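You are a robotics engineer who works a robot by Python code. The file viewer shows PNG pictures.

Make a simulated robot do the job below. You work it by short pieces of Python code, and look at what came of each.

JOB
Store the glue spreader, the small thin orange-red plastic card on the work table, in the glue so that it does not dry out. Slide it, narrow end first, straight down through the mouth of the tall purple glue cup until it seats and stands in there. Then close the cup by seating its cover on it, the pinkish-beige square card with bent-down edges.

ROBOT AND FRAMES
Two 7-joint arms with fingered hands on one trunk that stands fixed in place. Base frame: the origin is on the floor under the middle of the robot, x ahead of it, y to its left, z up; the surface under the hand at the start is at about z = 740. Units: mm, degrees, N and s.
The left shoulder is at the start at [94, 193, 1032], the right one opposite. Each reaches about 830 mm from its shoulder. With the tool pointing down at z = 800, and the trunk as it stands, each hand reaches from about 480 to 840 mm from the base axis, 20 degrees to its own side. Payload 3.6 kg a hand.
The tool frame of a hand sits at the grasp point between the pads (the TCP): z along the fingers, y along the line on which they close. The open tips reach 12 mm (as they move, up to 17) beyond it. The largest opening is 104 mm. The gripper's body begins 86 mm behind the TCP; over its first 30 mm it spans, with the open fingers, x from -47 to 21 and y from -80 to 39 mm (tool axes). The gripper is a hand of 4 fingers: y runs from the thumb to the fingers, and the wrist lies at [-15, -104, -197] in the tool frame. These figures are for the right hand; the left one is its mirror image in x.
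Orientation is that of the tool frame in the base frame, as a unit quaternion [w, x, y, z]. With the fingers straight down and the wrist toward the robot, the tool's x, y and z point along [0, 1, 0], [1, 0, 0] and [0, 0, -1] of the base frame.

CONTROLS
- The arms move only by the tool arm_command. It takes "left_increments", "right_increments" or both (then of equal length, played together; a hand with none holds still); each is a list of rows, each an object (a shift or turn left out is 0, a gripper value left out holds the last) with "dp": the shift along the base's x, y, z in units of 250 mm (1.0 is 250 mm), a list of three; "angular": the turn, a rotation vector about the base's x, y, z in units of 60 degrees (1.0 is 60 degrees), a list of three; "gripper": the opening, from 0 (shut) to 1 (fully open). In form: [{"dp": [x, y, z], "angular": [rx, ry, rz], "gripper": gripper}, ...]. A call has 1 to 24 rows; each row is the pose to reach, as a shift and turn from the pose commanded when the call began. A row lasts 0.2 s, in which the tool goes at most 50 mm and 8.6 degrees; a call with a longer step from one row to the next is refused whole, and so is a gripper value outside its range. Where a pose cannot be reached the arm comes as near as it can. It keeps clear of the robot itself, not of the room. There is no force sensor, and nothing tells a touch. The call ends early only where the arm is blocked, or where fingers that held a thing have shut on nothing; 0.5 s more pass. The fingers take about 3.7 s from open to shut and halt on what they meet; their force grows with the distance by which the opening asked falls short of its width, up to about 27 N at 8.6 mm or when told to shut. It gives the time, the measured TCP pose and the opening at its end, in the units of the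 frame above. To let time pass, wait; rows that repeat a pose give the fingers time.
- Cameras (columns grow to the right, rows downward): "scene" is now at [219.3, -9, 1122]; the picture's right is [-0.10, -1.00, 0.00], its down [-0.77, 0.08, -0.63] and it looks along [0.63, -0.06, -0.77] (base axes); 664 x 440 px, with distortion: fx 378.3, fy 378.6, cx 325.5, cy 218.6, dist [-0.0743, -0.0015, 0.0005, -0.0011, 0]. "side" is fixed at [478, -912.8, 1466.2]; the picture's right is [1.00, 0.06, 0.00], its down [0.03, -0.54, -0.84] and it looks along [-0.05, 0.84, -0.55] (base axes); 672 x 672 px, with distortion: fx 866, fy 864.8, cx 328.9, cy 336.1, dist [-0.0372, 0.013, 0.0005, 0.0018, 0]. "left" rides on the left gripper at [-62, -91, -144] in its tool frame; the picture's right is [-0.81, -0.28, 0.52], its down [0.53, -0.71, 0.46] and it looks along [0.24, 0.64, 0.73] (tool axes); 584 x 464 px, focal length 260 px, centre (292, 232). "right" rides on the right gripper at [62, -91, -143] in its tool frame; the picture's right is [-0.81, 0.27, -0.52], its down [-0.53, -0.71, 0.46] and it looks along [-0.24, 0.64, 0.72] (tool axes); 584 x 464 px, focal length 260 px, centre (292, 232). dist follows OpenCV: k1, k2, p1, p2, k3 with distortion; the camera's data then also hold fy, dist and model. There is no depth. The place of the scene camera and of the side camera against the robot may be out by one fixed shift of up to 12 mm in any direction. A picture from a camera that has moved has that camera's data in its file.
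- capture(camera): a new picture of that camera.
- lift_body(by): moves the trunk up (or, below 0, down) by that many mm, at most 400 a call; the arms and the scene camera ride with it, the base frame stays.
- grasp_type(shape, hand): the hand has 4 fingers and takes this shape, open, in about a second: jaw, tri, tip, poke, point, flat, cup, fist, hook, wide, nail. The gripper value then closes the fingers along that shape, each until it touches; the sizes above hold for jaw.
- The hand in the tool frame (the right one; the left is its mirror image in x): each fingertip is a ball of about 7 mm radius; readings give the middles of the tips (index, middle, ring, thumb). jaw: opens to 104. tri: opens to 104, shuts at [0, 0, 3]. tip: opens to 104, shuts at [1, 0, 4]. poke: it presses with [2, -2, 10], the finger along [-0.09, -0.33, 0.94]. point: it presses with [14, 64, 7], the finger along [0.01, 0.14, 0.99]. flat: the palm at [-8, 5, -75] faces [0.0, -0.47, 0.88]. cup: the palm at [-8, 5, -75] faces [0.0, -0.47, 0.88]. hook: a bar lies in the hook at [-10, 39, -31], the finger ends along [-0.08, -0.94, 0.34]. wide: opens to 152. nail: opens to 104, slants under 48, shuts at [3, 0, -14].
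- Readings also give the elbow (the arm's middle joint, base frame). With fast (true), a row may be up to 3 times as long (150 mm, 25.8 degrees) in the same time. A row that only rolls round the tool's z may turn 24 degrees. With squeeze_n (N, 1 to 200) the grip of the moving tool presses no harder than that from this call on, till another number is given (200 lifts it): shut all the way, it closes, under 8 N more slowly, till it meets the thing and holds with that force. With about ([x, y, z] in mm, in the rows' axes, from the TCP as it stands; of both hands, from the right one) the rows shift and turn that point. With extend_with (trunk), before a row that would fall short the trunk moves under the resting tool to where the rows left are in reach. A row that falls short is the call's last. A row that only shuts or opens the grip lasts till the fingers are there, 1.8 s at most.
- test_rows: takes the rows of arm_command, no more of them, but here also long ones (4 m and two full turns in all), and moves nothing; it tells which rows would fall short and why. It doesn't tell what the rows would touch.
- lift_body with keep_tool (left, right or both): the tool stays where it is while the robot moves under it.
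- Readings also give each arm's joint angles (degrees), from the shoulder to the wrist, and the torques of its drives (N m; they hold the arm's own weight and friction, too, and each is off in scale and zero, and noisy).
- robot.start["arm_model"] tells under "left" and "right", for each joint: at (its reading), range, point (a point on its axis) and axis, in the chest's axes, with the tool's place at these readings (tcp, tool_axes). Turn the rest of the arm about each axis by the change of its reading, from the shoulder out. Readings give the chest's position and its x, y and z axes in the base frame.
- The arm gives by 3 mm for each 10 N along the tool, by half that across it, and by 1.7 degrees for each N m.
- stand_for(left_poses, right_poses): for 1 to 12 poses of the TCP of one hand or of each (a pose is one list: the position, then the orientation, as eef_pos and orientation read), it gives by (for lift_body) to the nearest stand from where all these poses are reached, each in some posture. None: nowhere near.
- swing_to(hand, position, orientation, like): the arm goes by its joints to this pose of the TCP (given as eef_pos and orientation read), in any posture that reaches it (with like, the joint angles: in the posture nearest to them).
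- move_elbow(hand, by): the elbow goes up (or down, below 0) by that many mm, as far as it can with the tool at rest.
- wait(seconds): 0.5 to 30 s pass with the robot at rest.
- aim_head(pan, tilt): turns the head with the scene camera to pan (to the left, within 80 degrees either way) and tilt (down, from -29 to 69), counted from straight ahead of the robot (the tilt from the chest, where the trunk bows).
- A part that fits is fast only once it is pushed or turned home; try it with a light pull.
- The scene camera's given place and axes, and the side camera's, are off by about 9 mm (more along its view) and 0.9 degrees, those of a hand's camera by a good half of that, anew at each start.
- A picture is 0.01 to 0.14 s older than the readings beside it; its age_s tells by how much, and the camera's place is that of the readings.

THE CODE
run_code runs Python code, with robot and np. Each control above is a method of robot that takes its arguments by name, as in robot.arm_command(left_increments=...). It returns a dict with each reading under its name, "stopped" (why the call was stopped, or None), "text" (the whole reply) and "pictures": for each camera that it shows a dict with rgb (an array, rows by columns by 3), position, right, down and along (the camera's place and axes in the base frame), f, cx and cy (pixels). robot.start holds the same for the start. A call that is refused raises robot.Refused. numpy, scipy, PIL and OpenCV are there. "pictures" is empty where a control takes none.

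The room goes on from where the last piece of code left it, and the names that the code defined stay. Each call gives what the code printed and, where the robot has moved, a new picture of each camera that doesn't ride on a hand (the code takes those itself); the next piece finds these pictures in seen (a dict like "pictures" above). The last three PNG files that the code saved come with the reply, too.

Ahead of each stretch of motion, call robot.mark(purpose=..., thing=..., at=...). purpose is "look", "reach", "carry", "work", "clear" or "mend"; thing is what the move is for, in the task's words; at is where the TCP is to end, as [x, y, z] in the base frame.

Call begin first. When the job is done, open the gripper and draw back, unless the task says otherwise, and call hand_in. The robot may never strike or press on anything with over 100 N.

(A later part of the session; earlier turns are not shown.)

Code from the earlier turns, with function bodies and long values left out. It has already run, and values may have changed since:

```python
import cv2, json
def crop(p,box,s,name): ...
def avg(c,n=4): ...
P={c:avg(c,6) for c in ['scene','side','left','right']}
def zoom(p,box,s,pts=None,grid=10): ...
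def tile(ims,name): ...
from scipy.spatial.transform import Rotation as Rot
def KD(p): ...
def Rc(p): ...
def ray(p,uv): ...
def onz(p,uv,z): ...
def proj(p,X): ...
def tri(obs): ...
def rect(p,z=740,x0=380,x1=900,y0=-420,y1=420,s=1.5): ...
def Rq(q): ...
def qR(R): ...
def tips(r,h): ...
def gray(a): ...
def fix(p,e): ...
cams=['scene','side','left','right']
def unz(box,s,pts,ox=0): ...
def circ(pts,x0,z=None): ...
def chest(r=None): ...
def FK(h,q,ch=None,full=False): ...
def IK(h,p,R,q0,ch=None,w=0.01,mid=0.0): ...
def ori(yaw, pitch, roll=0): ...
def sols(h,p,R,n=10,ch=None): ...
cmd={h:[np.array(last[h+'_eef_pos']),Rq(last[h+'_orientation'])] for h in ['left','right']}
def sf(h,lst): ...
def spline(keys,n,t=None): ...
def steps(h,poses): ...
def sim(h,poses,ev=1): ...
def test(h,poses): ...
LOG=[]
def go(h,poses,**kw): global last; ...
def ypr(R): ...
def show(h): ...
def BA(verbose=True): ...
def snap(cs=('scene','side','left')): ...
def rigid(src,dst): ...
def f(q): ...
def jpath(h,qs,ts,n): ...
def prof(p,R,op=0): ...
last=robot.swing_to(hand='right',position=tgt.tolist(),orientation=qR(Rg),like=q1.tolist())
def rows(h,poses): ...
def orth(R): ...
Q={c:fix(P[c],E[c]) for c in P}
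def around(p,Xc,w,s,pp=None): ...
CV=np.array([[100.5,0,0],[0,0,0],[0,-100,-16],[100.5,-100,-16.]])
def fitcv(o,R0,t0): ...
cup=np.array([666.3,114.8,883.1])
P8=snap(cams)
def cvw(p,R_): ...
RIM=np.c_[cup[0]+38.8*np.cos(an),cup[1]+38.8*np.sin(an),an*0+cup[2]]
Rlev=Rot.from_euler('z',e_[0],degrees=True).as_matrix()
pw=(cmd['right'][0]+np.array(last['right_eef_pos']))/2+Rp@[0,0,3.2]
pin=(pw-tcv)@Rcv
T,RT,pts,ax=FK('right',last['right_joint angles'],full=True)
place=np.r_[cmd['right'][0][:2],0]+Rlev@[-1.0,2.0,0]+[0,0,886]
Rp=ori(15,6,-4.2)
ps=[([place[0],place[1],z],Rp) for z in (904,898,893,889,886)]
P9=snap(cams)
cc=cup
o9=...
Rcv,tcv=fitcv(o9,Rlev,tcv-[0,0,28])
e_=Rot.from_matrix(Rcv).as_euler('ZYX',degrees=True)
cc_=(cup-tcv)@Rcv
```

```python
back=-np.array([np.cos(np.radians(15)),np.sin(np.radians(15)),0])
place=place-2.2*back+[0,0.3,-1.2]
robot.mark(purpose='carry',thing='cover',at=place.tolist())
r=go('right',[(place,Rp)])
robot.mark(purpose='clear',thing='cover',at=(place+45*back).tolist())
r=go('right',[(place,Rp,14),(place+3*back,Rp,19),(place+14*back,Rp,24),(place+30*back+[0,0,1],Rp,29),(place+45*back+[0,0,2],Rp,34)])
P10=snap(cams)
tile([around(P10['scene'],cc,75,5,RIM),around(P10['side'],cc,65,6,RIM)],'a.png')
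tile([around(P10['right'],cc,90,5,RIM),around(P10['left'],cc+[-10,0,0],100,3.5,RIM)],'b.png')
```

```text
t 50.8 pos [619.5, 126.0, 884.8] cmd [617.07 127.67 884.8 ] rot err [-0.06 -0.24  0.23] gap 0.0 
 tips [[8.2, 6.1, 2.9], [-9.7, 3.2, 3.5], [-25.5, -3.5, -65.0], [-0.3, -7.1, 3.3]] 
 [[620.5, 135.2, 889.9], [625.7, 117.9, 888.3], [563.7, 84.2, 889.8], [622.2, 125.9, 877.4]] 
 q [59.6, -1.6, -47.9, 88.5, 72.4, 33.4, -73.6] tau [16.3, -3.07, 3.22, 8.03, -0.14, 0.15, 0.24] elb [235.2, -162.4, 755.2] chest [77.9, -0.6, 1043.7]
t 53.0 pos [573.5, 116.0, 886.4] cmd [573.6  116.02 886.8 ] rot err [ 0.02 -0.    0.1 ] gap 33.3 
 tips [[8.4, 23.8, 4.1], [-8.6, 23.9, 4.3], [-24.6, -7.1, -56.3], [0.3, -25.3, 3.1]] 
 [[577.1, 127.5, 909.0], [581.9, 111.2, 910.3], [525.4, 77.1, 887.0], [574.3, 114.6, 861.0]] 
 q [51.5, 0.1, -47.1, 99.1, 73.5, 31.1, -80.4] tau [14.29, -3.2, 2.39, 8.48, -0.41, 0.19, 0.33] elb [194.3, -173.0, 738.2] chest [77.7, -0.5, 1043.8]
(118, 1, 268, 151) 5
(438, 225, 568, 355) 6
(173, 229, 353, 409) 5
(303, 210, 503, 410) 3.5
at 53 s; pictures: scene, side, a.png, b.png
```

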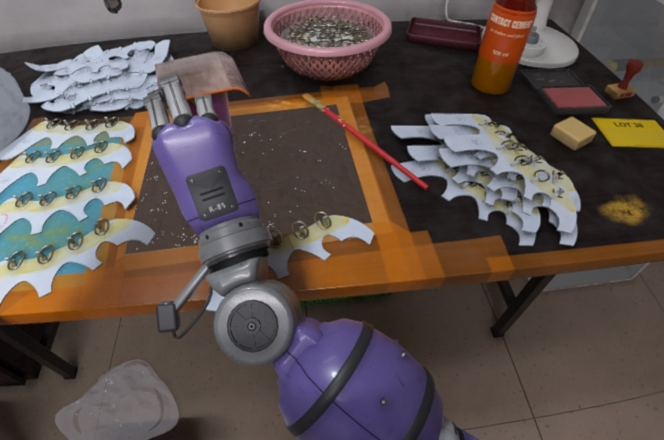

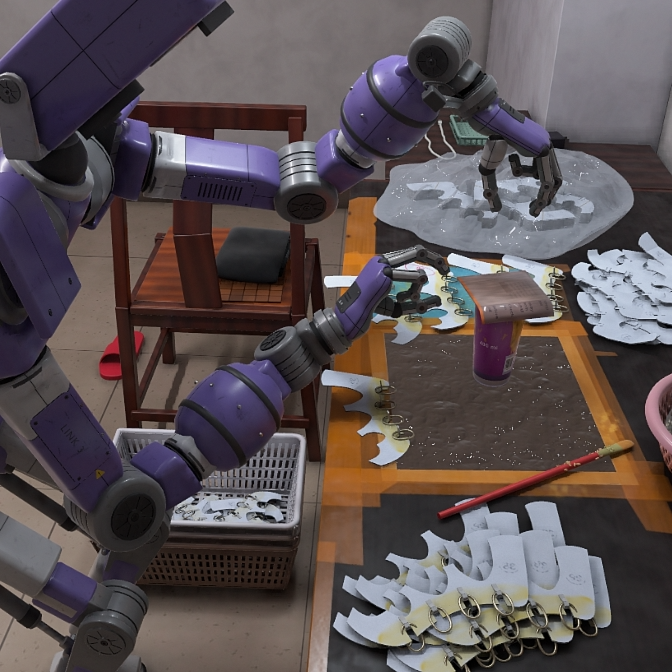

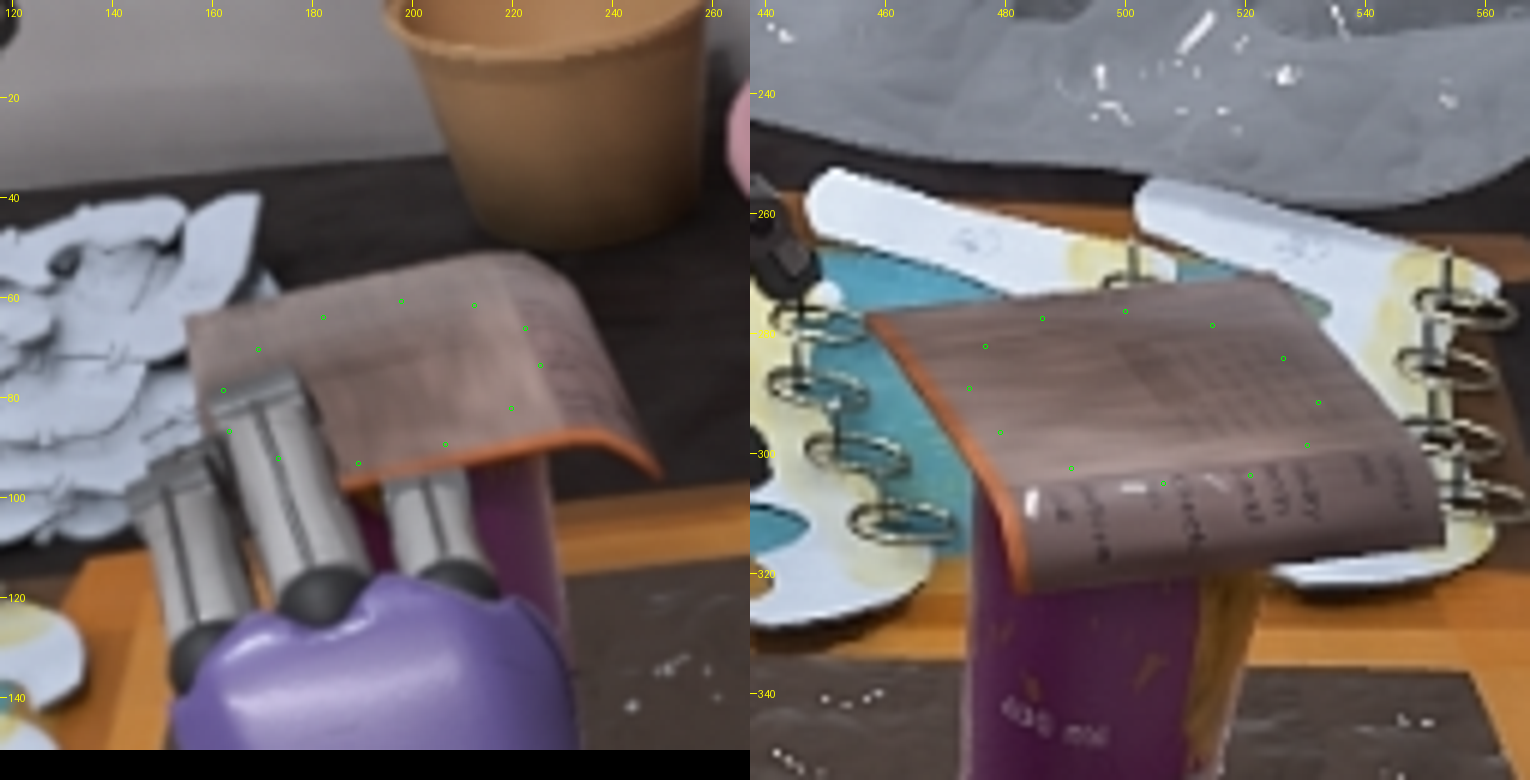

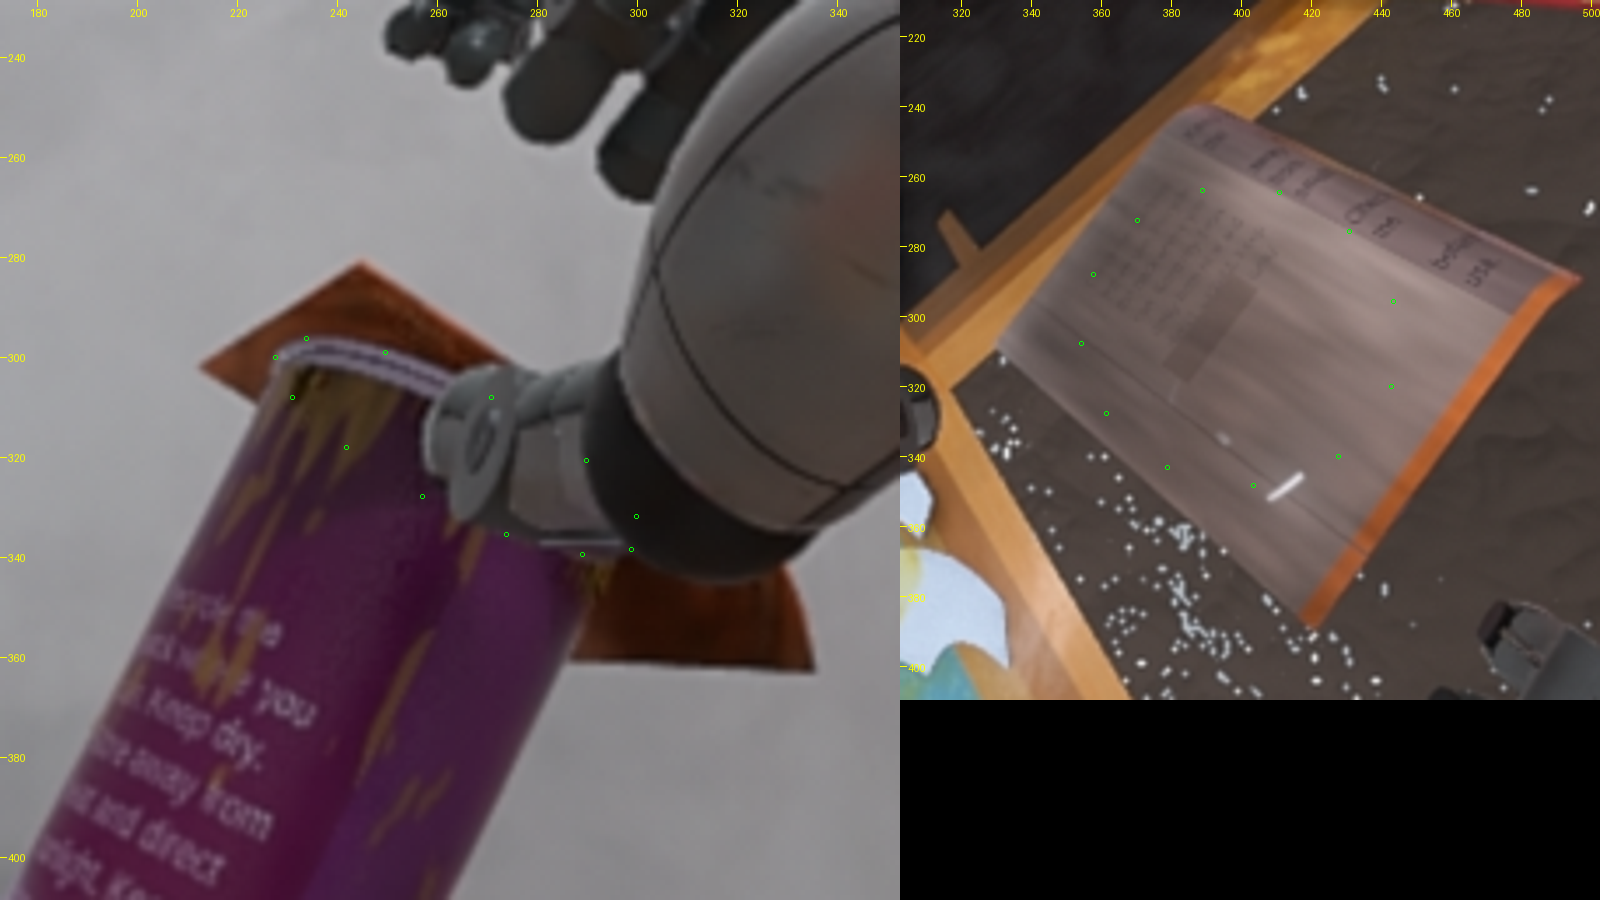

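```python
o10=[(P10['scene'],i,u_) for i,u_ in zip([0,2],unz((118,1),5,[(184,317),(665,479)]))]+[(P10['side'],i,u_) for i,u_ in zip([0,1,2,3],unz((438,225),6,[(1270,274),(863,314),(1015,594),(1446,543)],750))]+[(P10['right'],i,u_) for i,u_ in zip([0,1,2],unz((173,229),5,[(197,366),(361,258),(817,673)]))]+[(P10['left'],i,u_) for i,u_ in zip([0,1,2],unz((303,210),3.5,[(992,343),(1314,630),(1585,278)],900))]
Rcv,tcv=fitcv(o10,Rcv,tcv); e_=Rot.from_matrix(Rcv).as_euler('ZYX',degrees=True); print(e_,tcv,(cup-tcv)@Rcv)
Q['r10']=P10['right']
print([onz(P10['right'],uv,883)[:2]-cup[:2] for uv in unz((173,229),5,[(273,365)])])
for uv in unz((173,229),5,[(290,343),(330,335),(390,349),(440,371)]):
    o,d=ray(P10['right'],uv); a=d[:2]@d[:2]; b=2*(o-cup)[:2]@d[:2]; c=(o-cup)[:2]@(o-cup)[:2]-38.3**2; print('rim top z',(o+d*(-b-np.sqrt(max(0,b*b-4*a*c)))/2/a)[2])
print(tips(last,'left'),last['left_fingertips'])
```

```text
px 1.5106647522283652
[15.67 -0.3  -1.27] [604.37 142.93 884.47] [ 52.02 -43.77  -2.61]
[array([ 4.85, 38.91])]
rim top z 883.4817161272059
rim top z 884.256566108254
rim top z 884.0397711160902
rim top z 883.5048091939316
[[ 698.26  153.55  982.12]
 [ 702.13  171.76  981.5 ]
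 [ 669.81  193.07 1038.72]
 [ 650.49  170.29  979.72]] [[-8.8, 23.9, 4.4], [9.8, 24.5, 5.1], [25.3, -6.8, -54.5], [-0.6, -26.1, 3.2]]
at 53 s; pictures: none, as the robot has not moved
```

```python
def go2(pl_,pr_,**kw):
    global last
    r=robot.arm_command(left_increments=rows('left',pl_),right_increments=rows('right',pr_),**kw); last=r; LOG.append(r)
    for h,p in (('left',pl_),('right',pr_)):
        cmd[h]=[np.array(p[-1][0],float),p[-1][1]] if r['stopped'] is None else [np.array(r[h+'_eef_pos']),Rq(r[h+'_orientation'])]
        show(h)
    if r['stopped']: print('STOPPED',r['stopped'])
    return r
pl_=spline([[675,165,985,-10,86,0],[667,122,935,-10,88,0],[665.3,114.3,908,-10,88.3,0],[665.3,114.3,899,-10,88.3,0],[665.3,114.3,891.5,-10,88.3,0]],11,[0,3.5,6,8,11])
pr_=spline([[*cmd['right'][0],15,6,-4.2,34],[505,70,892,15,6,-3,70],[470,10,895,15,6,0,104]],11,[0,5,11])
t=robot.test_rows(left_increments=rows('left',pl_),right_increments=rows('right',pr_))['text']; print(t)
if t.startswith('every'):
    robot.mark(purpose='work',thing='cover',at=[665.3,114.3,891.5])
    r=go2(pl_,pr_)
    P11=snap(cams); pp=np.vstack([RIM,tcv+CV@Rcv.T])
    tile([around(P11['scene'],cc,75,5,pp),around(P11['side'],cc,65,6,pp)],'a.png')
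    tile([around(P11['right'],cc,55,8,pp),around(P11['left'],cc,130,2.7,pp)],'b.png')
```

```text
every row is in reach
left fingertips at the last pose, as now bent (base frame): [[689.0, 102.0, 888.0], [692.0, 119.0, 888.0], [662.0, 141.0, 946.0], [641.0, 119.0, 887.0]]
right fingertips at the last pose, as now bent (base frame): [[475.0, 20.0, 917.0], [479.0, 3.0, 918.0], [423.0, -29.0, 894.0], [471.0, 10.0, 870.0]]
t 55.7 pos [666.4, 113.8, 894.3] cmd [665.3 114.3 891.5] rot err [-0.18 -0.07  0.02] gap 34.4 
 tips [[-8.8, 23.9, 4.4], [9.8, 24.5, 5.1], [25.3, -6.8, -54.5], [0.1, -24.6, 2.5]] 
 [[688.5, 101.0, 890.7], [692.4, 119.2, 889.9], [662.4, 140.3, 948.5], [642.3, 118.1, 891.0]] 
 q [95.7, 14.5, -25.4, 88.2, 27.7, -98.6, 17.9] tau [13.28, 1.92, 2.62, 2.41, -0.1, 0.29, -0.1] elb [369.4, 257.8, 900.3] chest [77.5, -0.5, 1043.5]
t 55.7 pos [470.8, 9.8, 896.2] cmd [470.  10. 895.] rot err [-0.29 -0.08  0.16] gap 99.9 
 tips [[9.0, 58.7, 2.8], [-8.4, 59.3, 4.4], [-24.6, -7.1, -56.3], [-0.5, -60.0, 0.5]] 
 [[477.0, 21.1, 954.2], [483.1, 4.8, 954.8], [422.5, -28.8, 895.2], [465.4, 7.5, 836.5]] 
 q [32.0, 17.6, -43.8, 128.3, 77.6, 31.6, -83.5] tau [6.92, -0.26, 2.76, 8.46, -0.44, 0.12, 0.31] elb [93.2, -268.4, 727.7] chest [77.5, -0.5, 1043.5]
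(118, 0, 268, 150) 5
(438, 225, 568, 355) 6
(115, 251, 225, 361) 8
(166, 162, 426, 422) 2.7
at 56 s; pictures: scene, side, a.png, b.png
```

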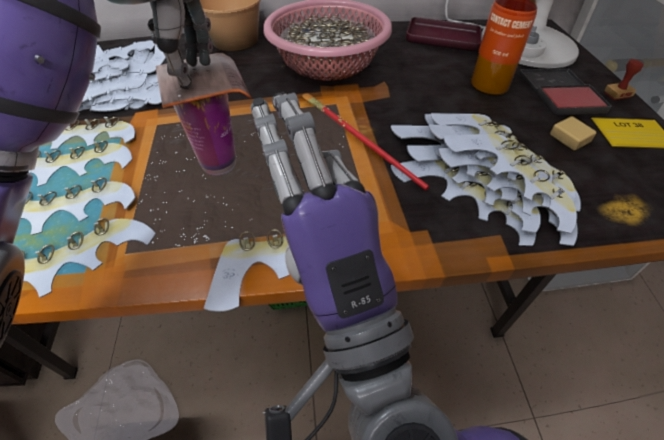

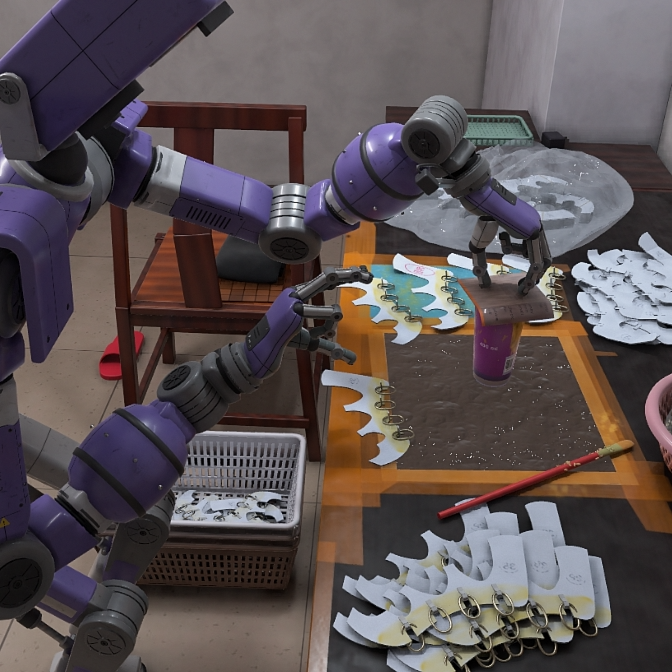

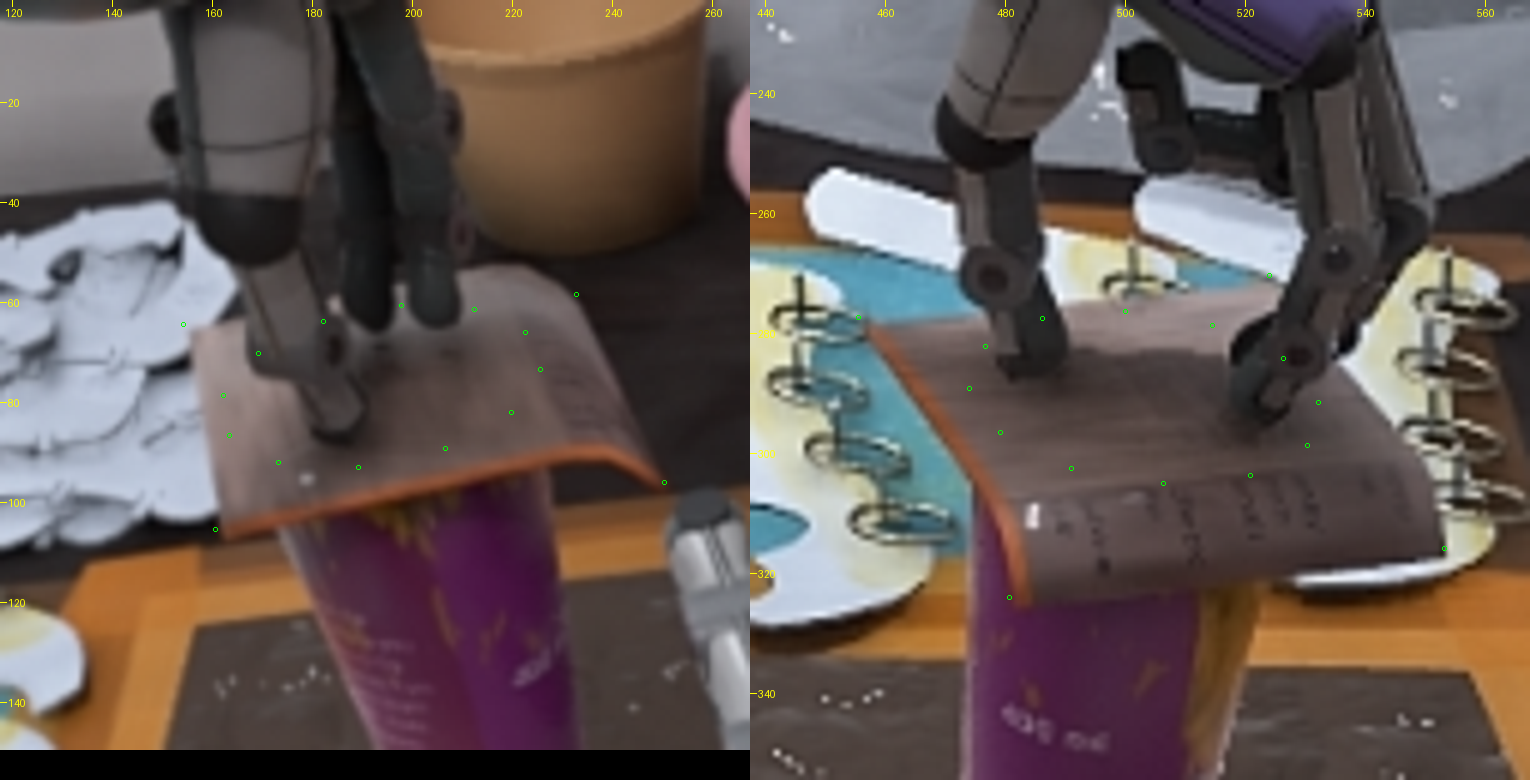

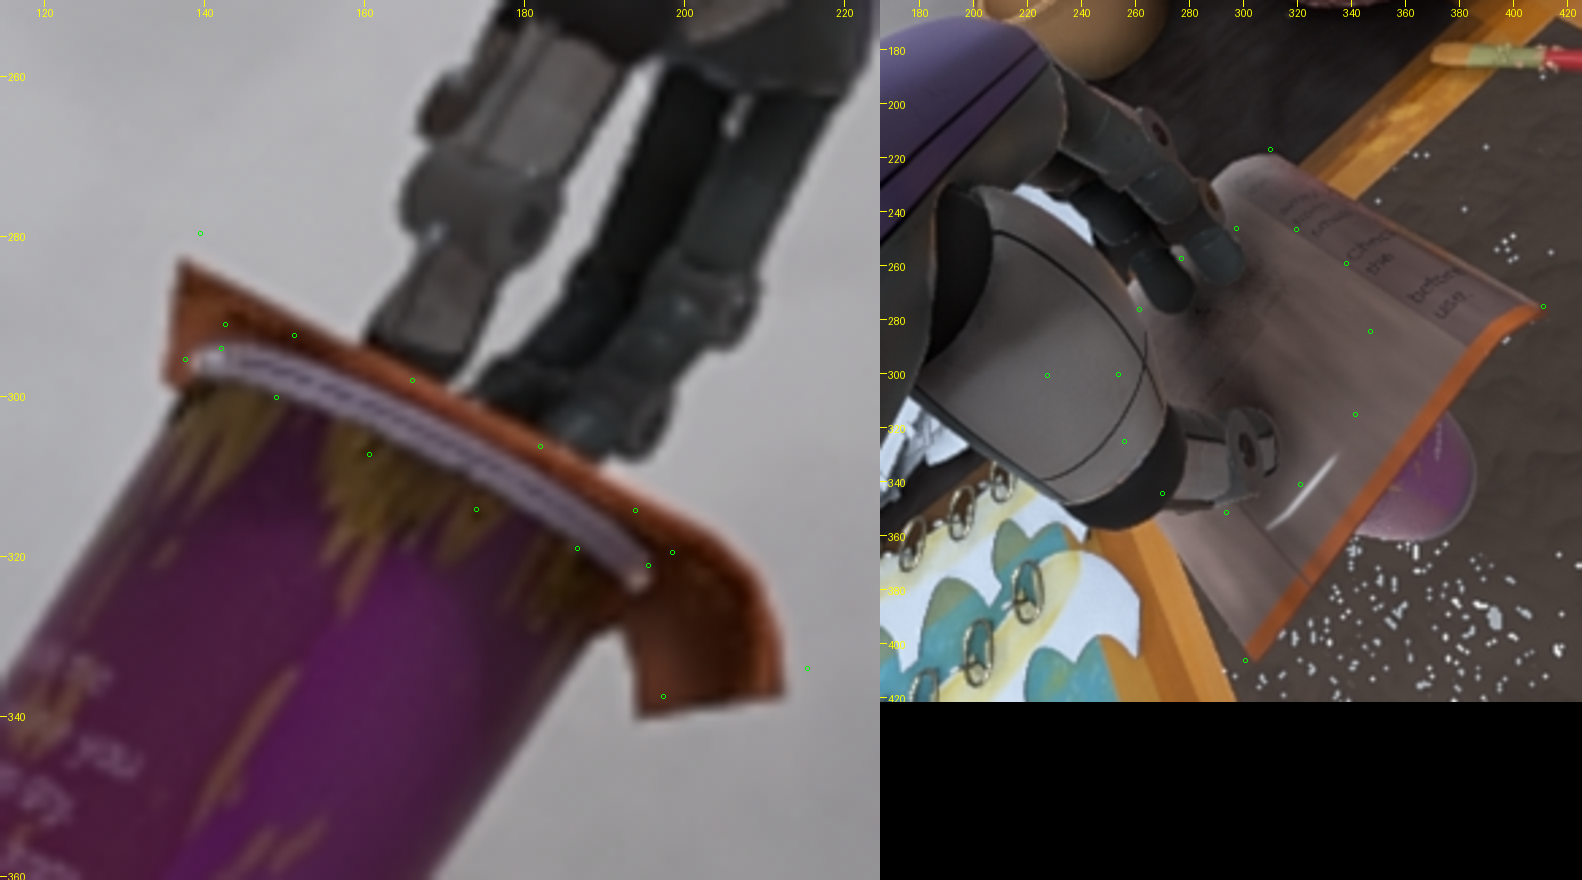

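```python
def shift(a,b,box):
    A=cv2.cvtColor(a['rgb'],cv2.COLOR_RGB2GRAY).astype(np.float32); B=cv2.cvtColor(b['rgb'],cv2.COLOR_RGB2GRAY).astype(np.float32)
    x0,y0,x1,y1=box; W=np.array([[1,0,x0],[0,1,y0]],np.float32)
    c,W=cv2.findTransformECC(A[y0:y1,x0:x1],B,W,cv2.MOTION_TRANSLATION,(3,100,1e-5),None,1); return round(c,2),W[:,2]-[x0,y0]
for n,b in [('cup text',(477,336,499,351)),('barcode',(502,354,514,373)),('lip text',(484,308,545,316)),('table',(360,380,410,440))]: print(n,shift(P10['side'],P11['side'],b))
print('cup vs start',shift(P['side'],P11['side'],(477,336,514,373)))
o11=[(P11['scene'],i,u_) for i,u_ in zip([0,1,2],unz((118,0),5,[(188,331),(223,541),(665,489)]))]+[(P11['side'],i,u_) for i,u_ in zip([0,1,2,3],unz((438,225),6,[(1272,285),(864,325),(1016,606),(1446,555)],750))]
R11,t11=fitcv(o11,Rcv,tcv); print(Rot.from_matrix(R11).as_euler('ZYX',degrees=True),t11,(cup-t11)@R11)
R10,t10=fitcv(o10[:6],Rcv,tcv); print(Rot.from_matrix(R10).as_euler('ZYX',degrees=True),t10,(cup-t10)@R10)
tile([zoom(P10['side'],(445,260,565,395),6),zoom(P11['side'],(445,260,565,395),6)],'a.png')
```

```text
cup text (0.91, array([0.09, 1.13]))
barcode (0.92, array([0.12, 0.6 ]))
lip text (0.89, array([0.4 , 2.67]))
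table (0.64, array([ 0.03, -0.13]))
cup vs start (0.92, array([-0.39,  0.84]))
px 0.7251767546926544
[15.67 -0.64 -1.71] [605.41 143.01 881.4 ] [ 51.03 -43.62  -0.17]
px 0.6626332606842453
[15.67 -0.48 -1.26] [604.84 143.01 884.86] [ 51.54 -43.69  -3.15]
at 56 s; pictures: a.png
```

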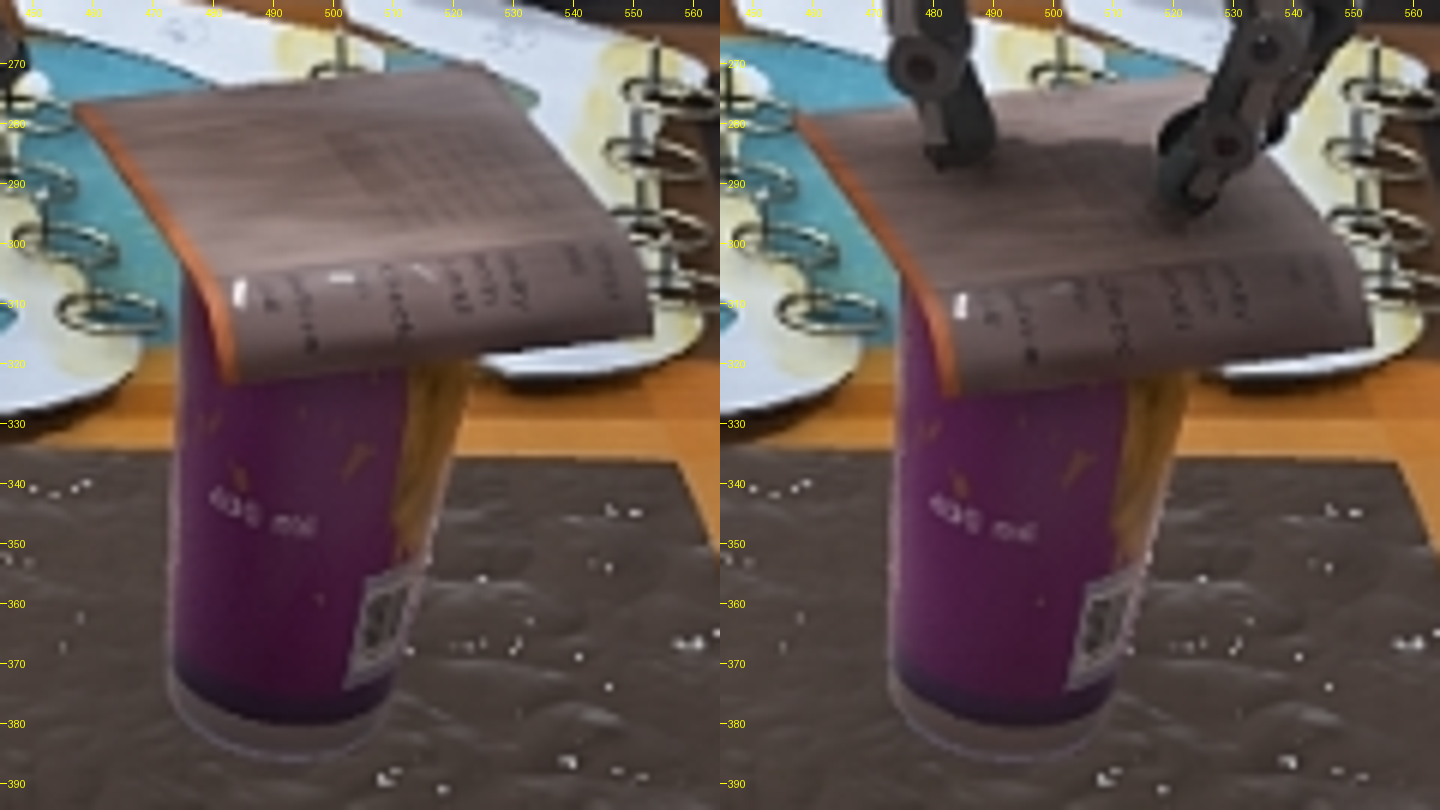

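```python
R=cmd['left'][1]
robot.mark(purpose='work',thing='cover',at=[665.3,114.3,888.5])
r=go('left',[([665.3,114.3,890],R),([665.3,114.3,888.5],R)])
P12=snap(['side'])
ps=spline([[665.3,114.3,888.5,-10,88.3,0,35],[665.3,114.3,899,-10,88.3,0,35],[665,118,930,-10,88.3,0,42],[640,190,985,-8,88.3,0,75],[590,270,990,-4,88.3,0,104]],14,[0,4,6.5,10.5,14])
t=robot.test_rows(left_increments=rows('left',ps))['text']; print(t)
robot.mark(purpose='clear',thing='cover',at=[590,270,990])
r=go('left',ps if t.startswith('every') else ps[:8])
P13=snap(cams)
tile([zoom(P12['side'],(445,260,565,395),6),zoom(P13['side'],(445,260,565,395),6)],'a.png')
tile([around(P13['right'],cc,55,6),around(P13['scene'],cc,75,5)],'b.png')
for n,b in [('cup text',(477,336,499,351)),('lip text',(484,308,545,316))]: print(n,shift(P10['side'],P12['side'],b),shift(P10['side'],P13['side'],b))
```

```text
t 56.5 pos [667.2, 113.8, 894.3] cmd [665.3 114.3 888.5] rot err [-0.26  0.01  0.02] gap 35.1 
 tips [[-8.8, 23.9, 4.4], [9.8, 24.5, 5.1], [25.3, -6.8, -54.5], [0.1, -24.6, 2.5]] 
 [[689.3, 101.0, 890.7], [693.2, 119.2, 889.9], [663.3, 140.4, 948.5], [643.1, 118.1, 891.1]] 
 q [95.6, 14.5, -25.4, 88.0, 27.7, -98.3, 17.8] tau [12.76, 0.84, 2.18, 1.68, -0.19, 0.05, -0.09] elb [370.3, 258.1, 899.2] chest [77.2, -0.4, 1044.9]
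every row is in reach
left fingertips at the last pose, as now bent (base frame): [[615.0, 260.0, 986.0], [616.0, 278.0, 986.0], [584.0, 296.0, 1044.0], [566.0, 272.0, 986.0]]
t 59.9 pos [592.6, 270.2, 989.5] cmd [590. 270. 990.] rot err [ 0.21 -0.25  0.11] gap 103.9 
 tips [[-8.3, 57.7, 3.5], [7.9, 58.2, 4.3], [25.3, -6.8, -54.5], [-0.2, -59.5, 2.2]] 
 [[649.7, 258.0, 987.9], [651.3, 274.1, 987.2], [585.7, 295.8, 1043.8], [533.3, 274.0, 985.3]] 
 q [105.4, 45.7, -28.6, 100.8, 56.4, -103.9, 25.9] tau [14.21, 2.72, 5.36, 1.24, -0.33, 0.6, -0.08] elb [315.3, 405.4, 975.7] chest [77.4, 0.7, 1043.8]
(114, 252, 224, 362) 6
(118, 0, 268, 150) 5
cup text (0.86, array([0.33, 1.68])) (0.64, array([0.99, 0.04]))
lip text (0.88, array([0.52, 3.83])) (0.99, array([-0.13,  0.23]))
at 60 s; pictures: scene, side, a.png, b.png
```

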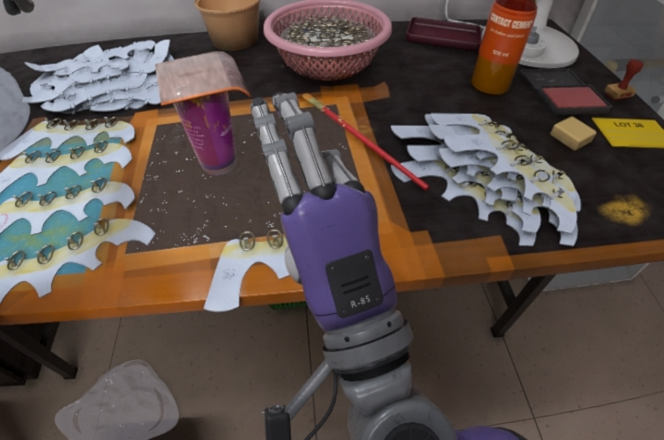

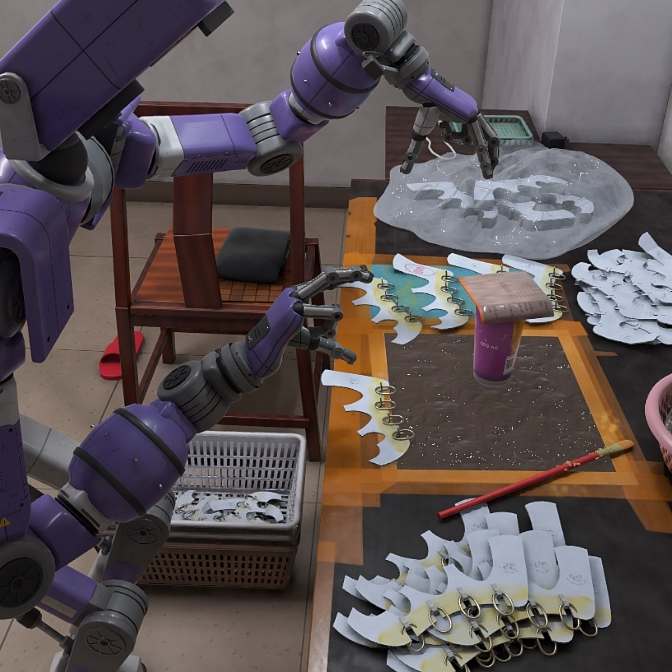

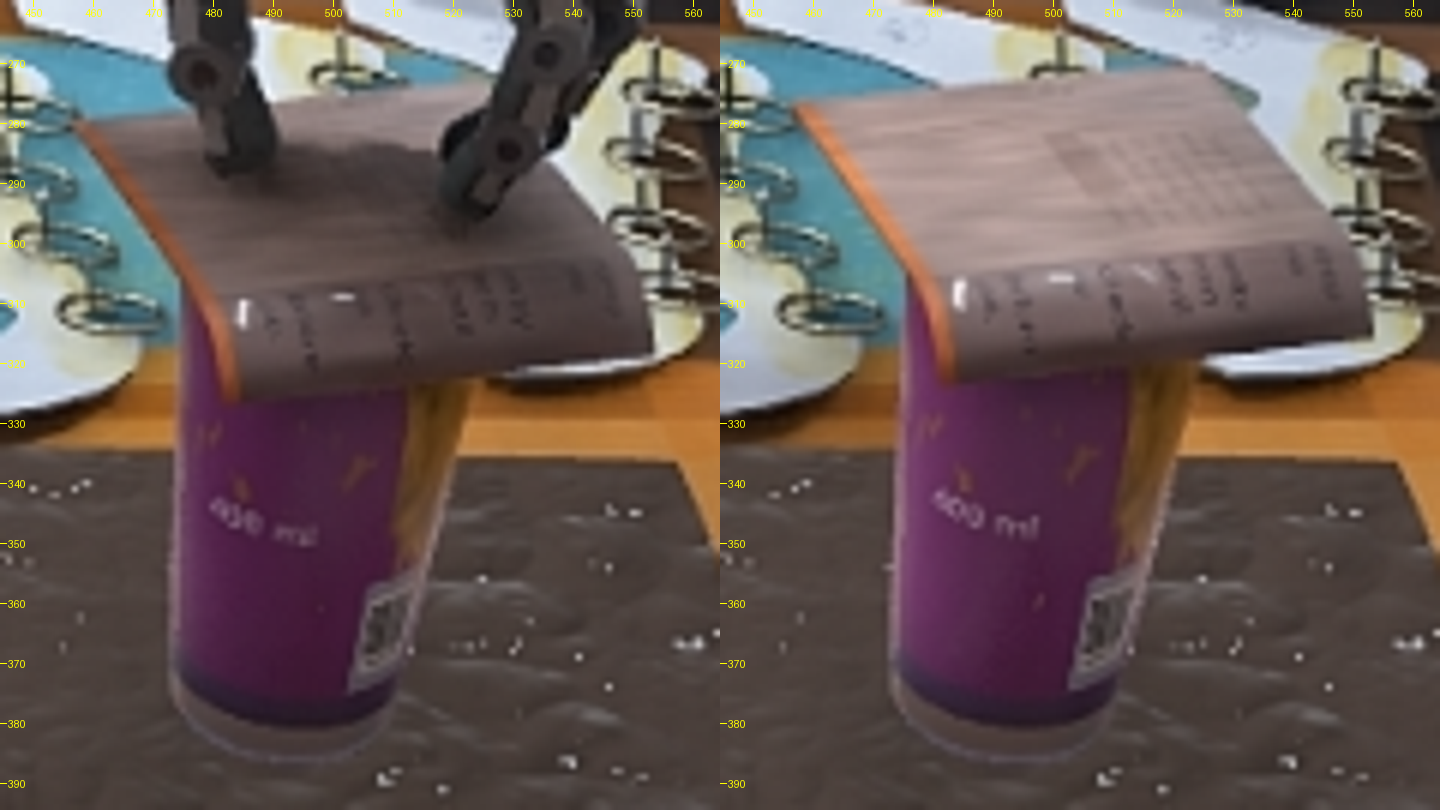

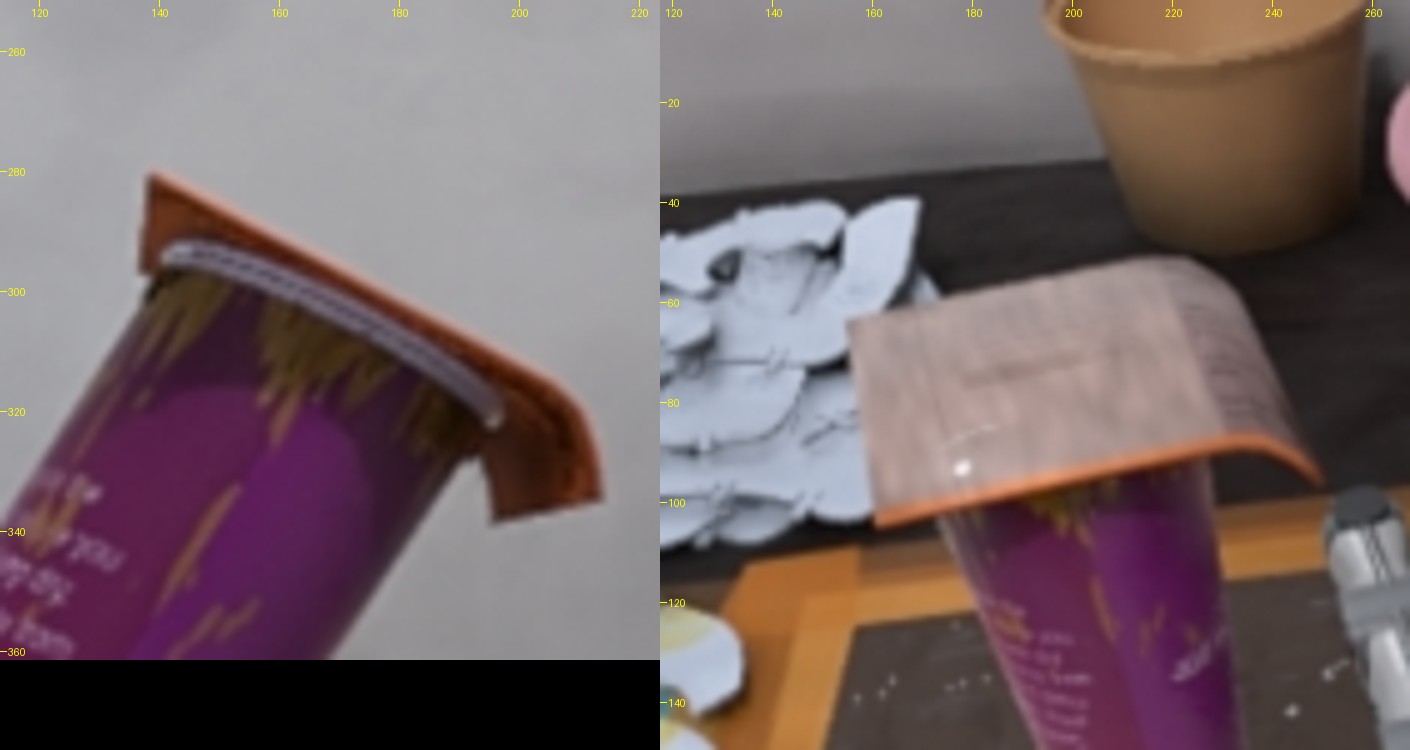

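Request:
hand_in()

```text
Handed in.
```

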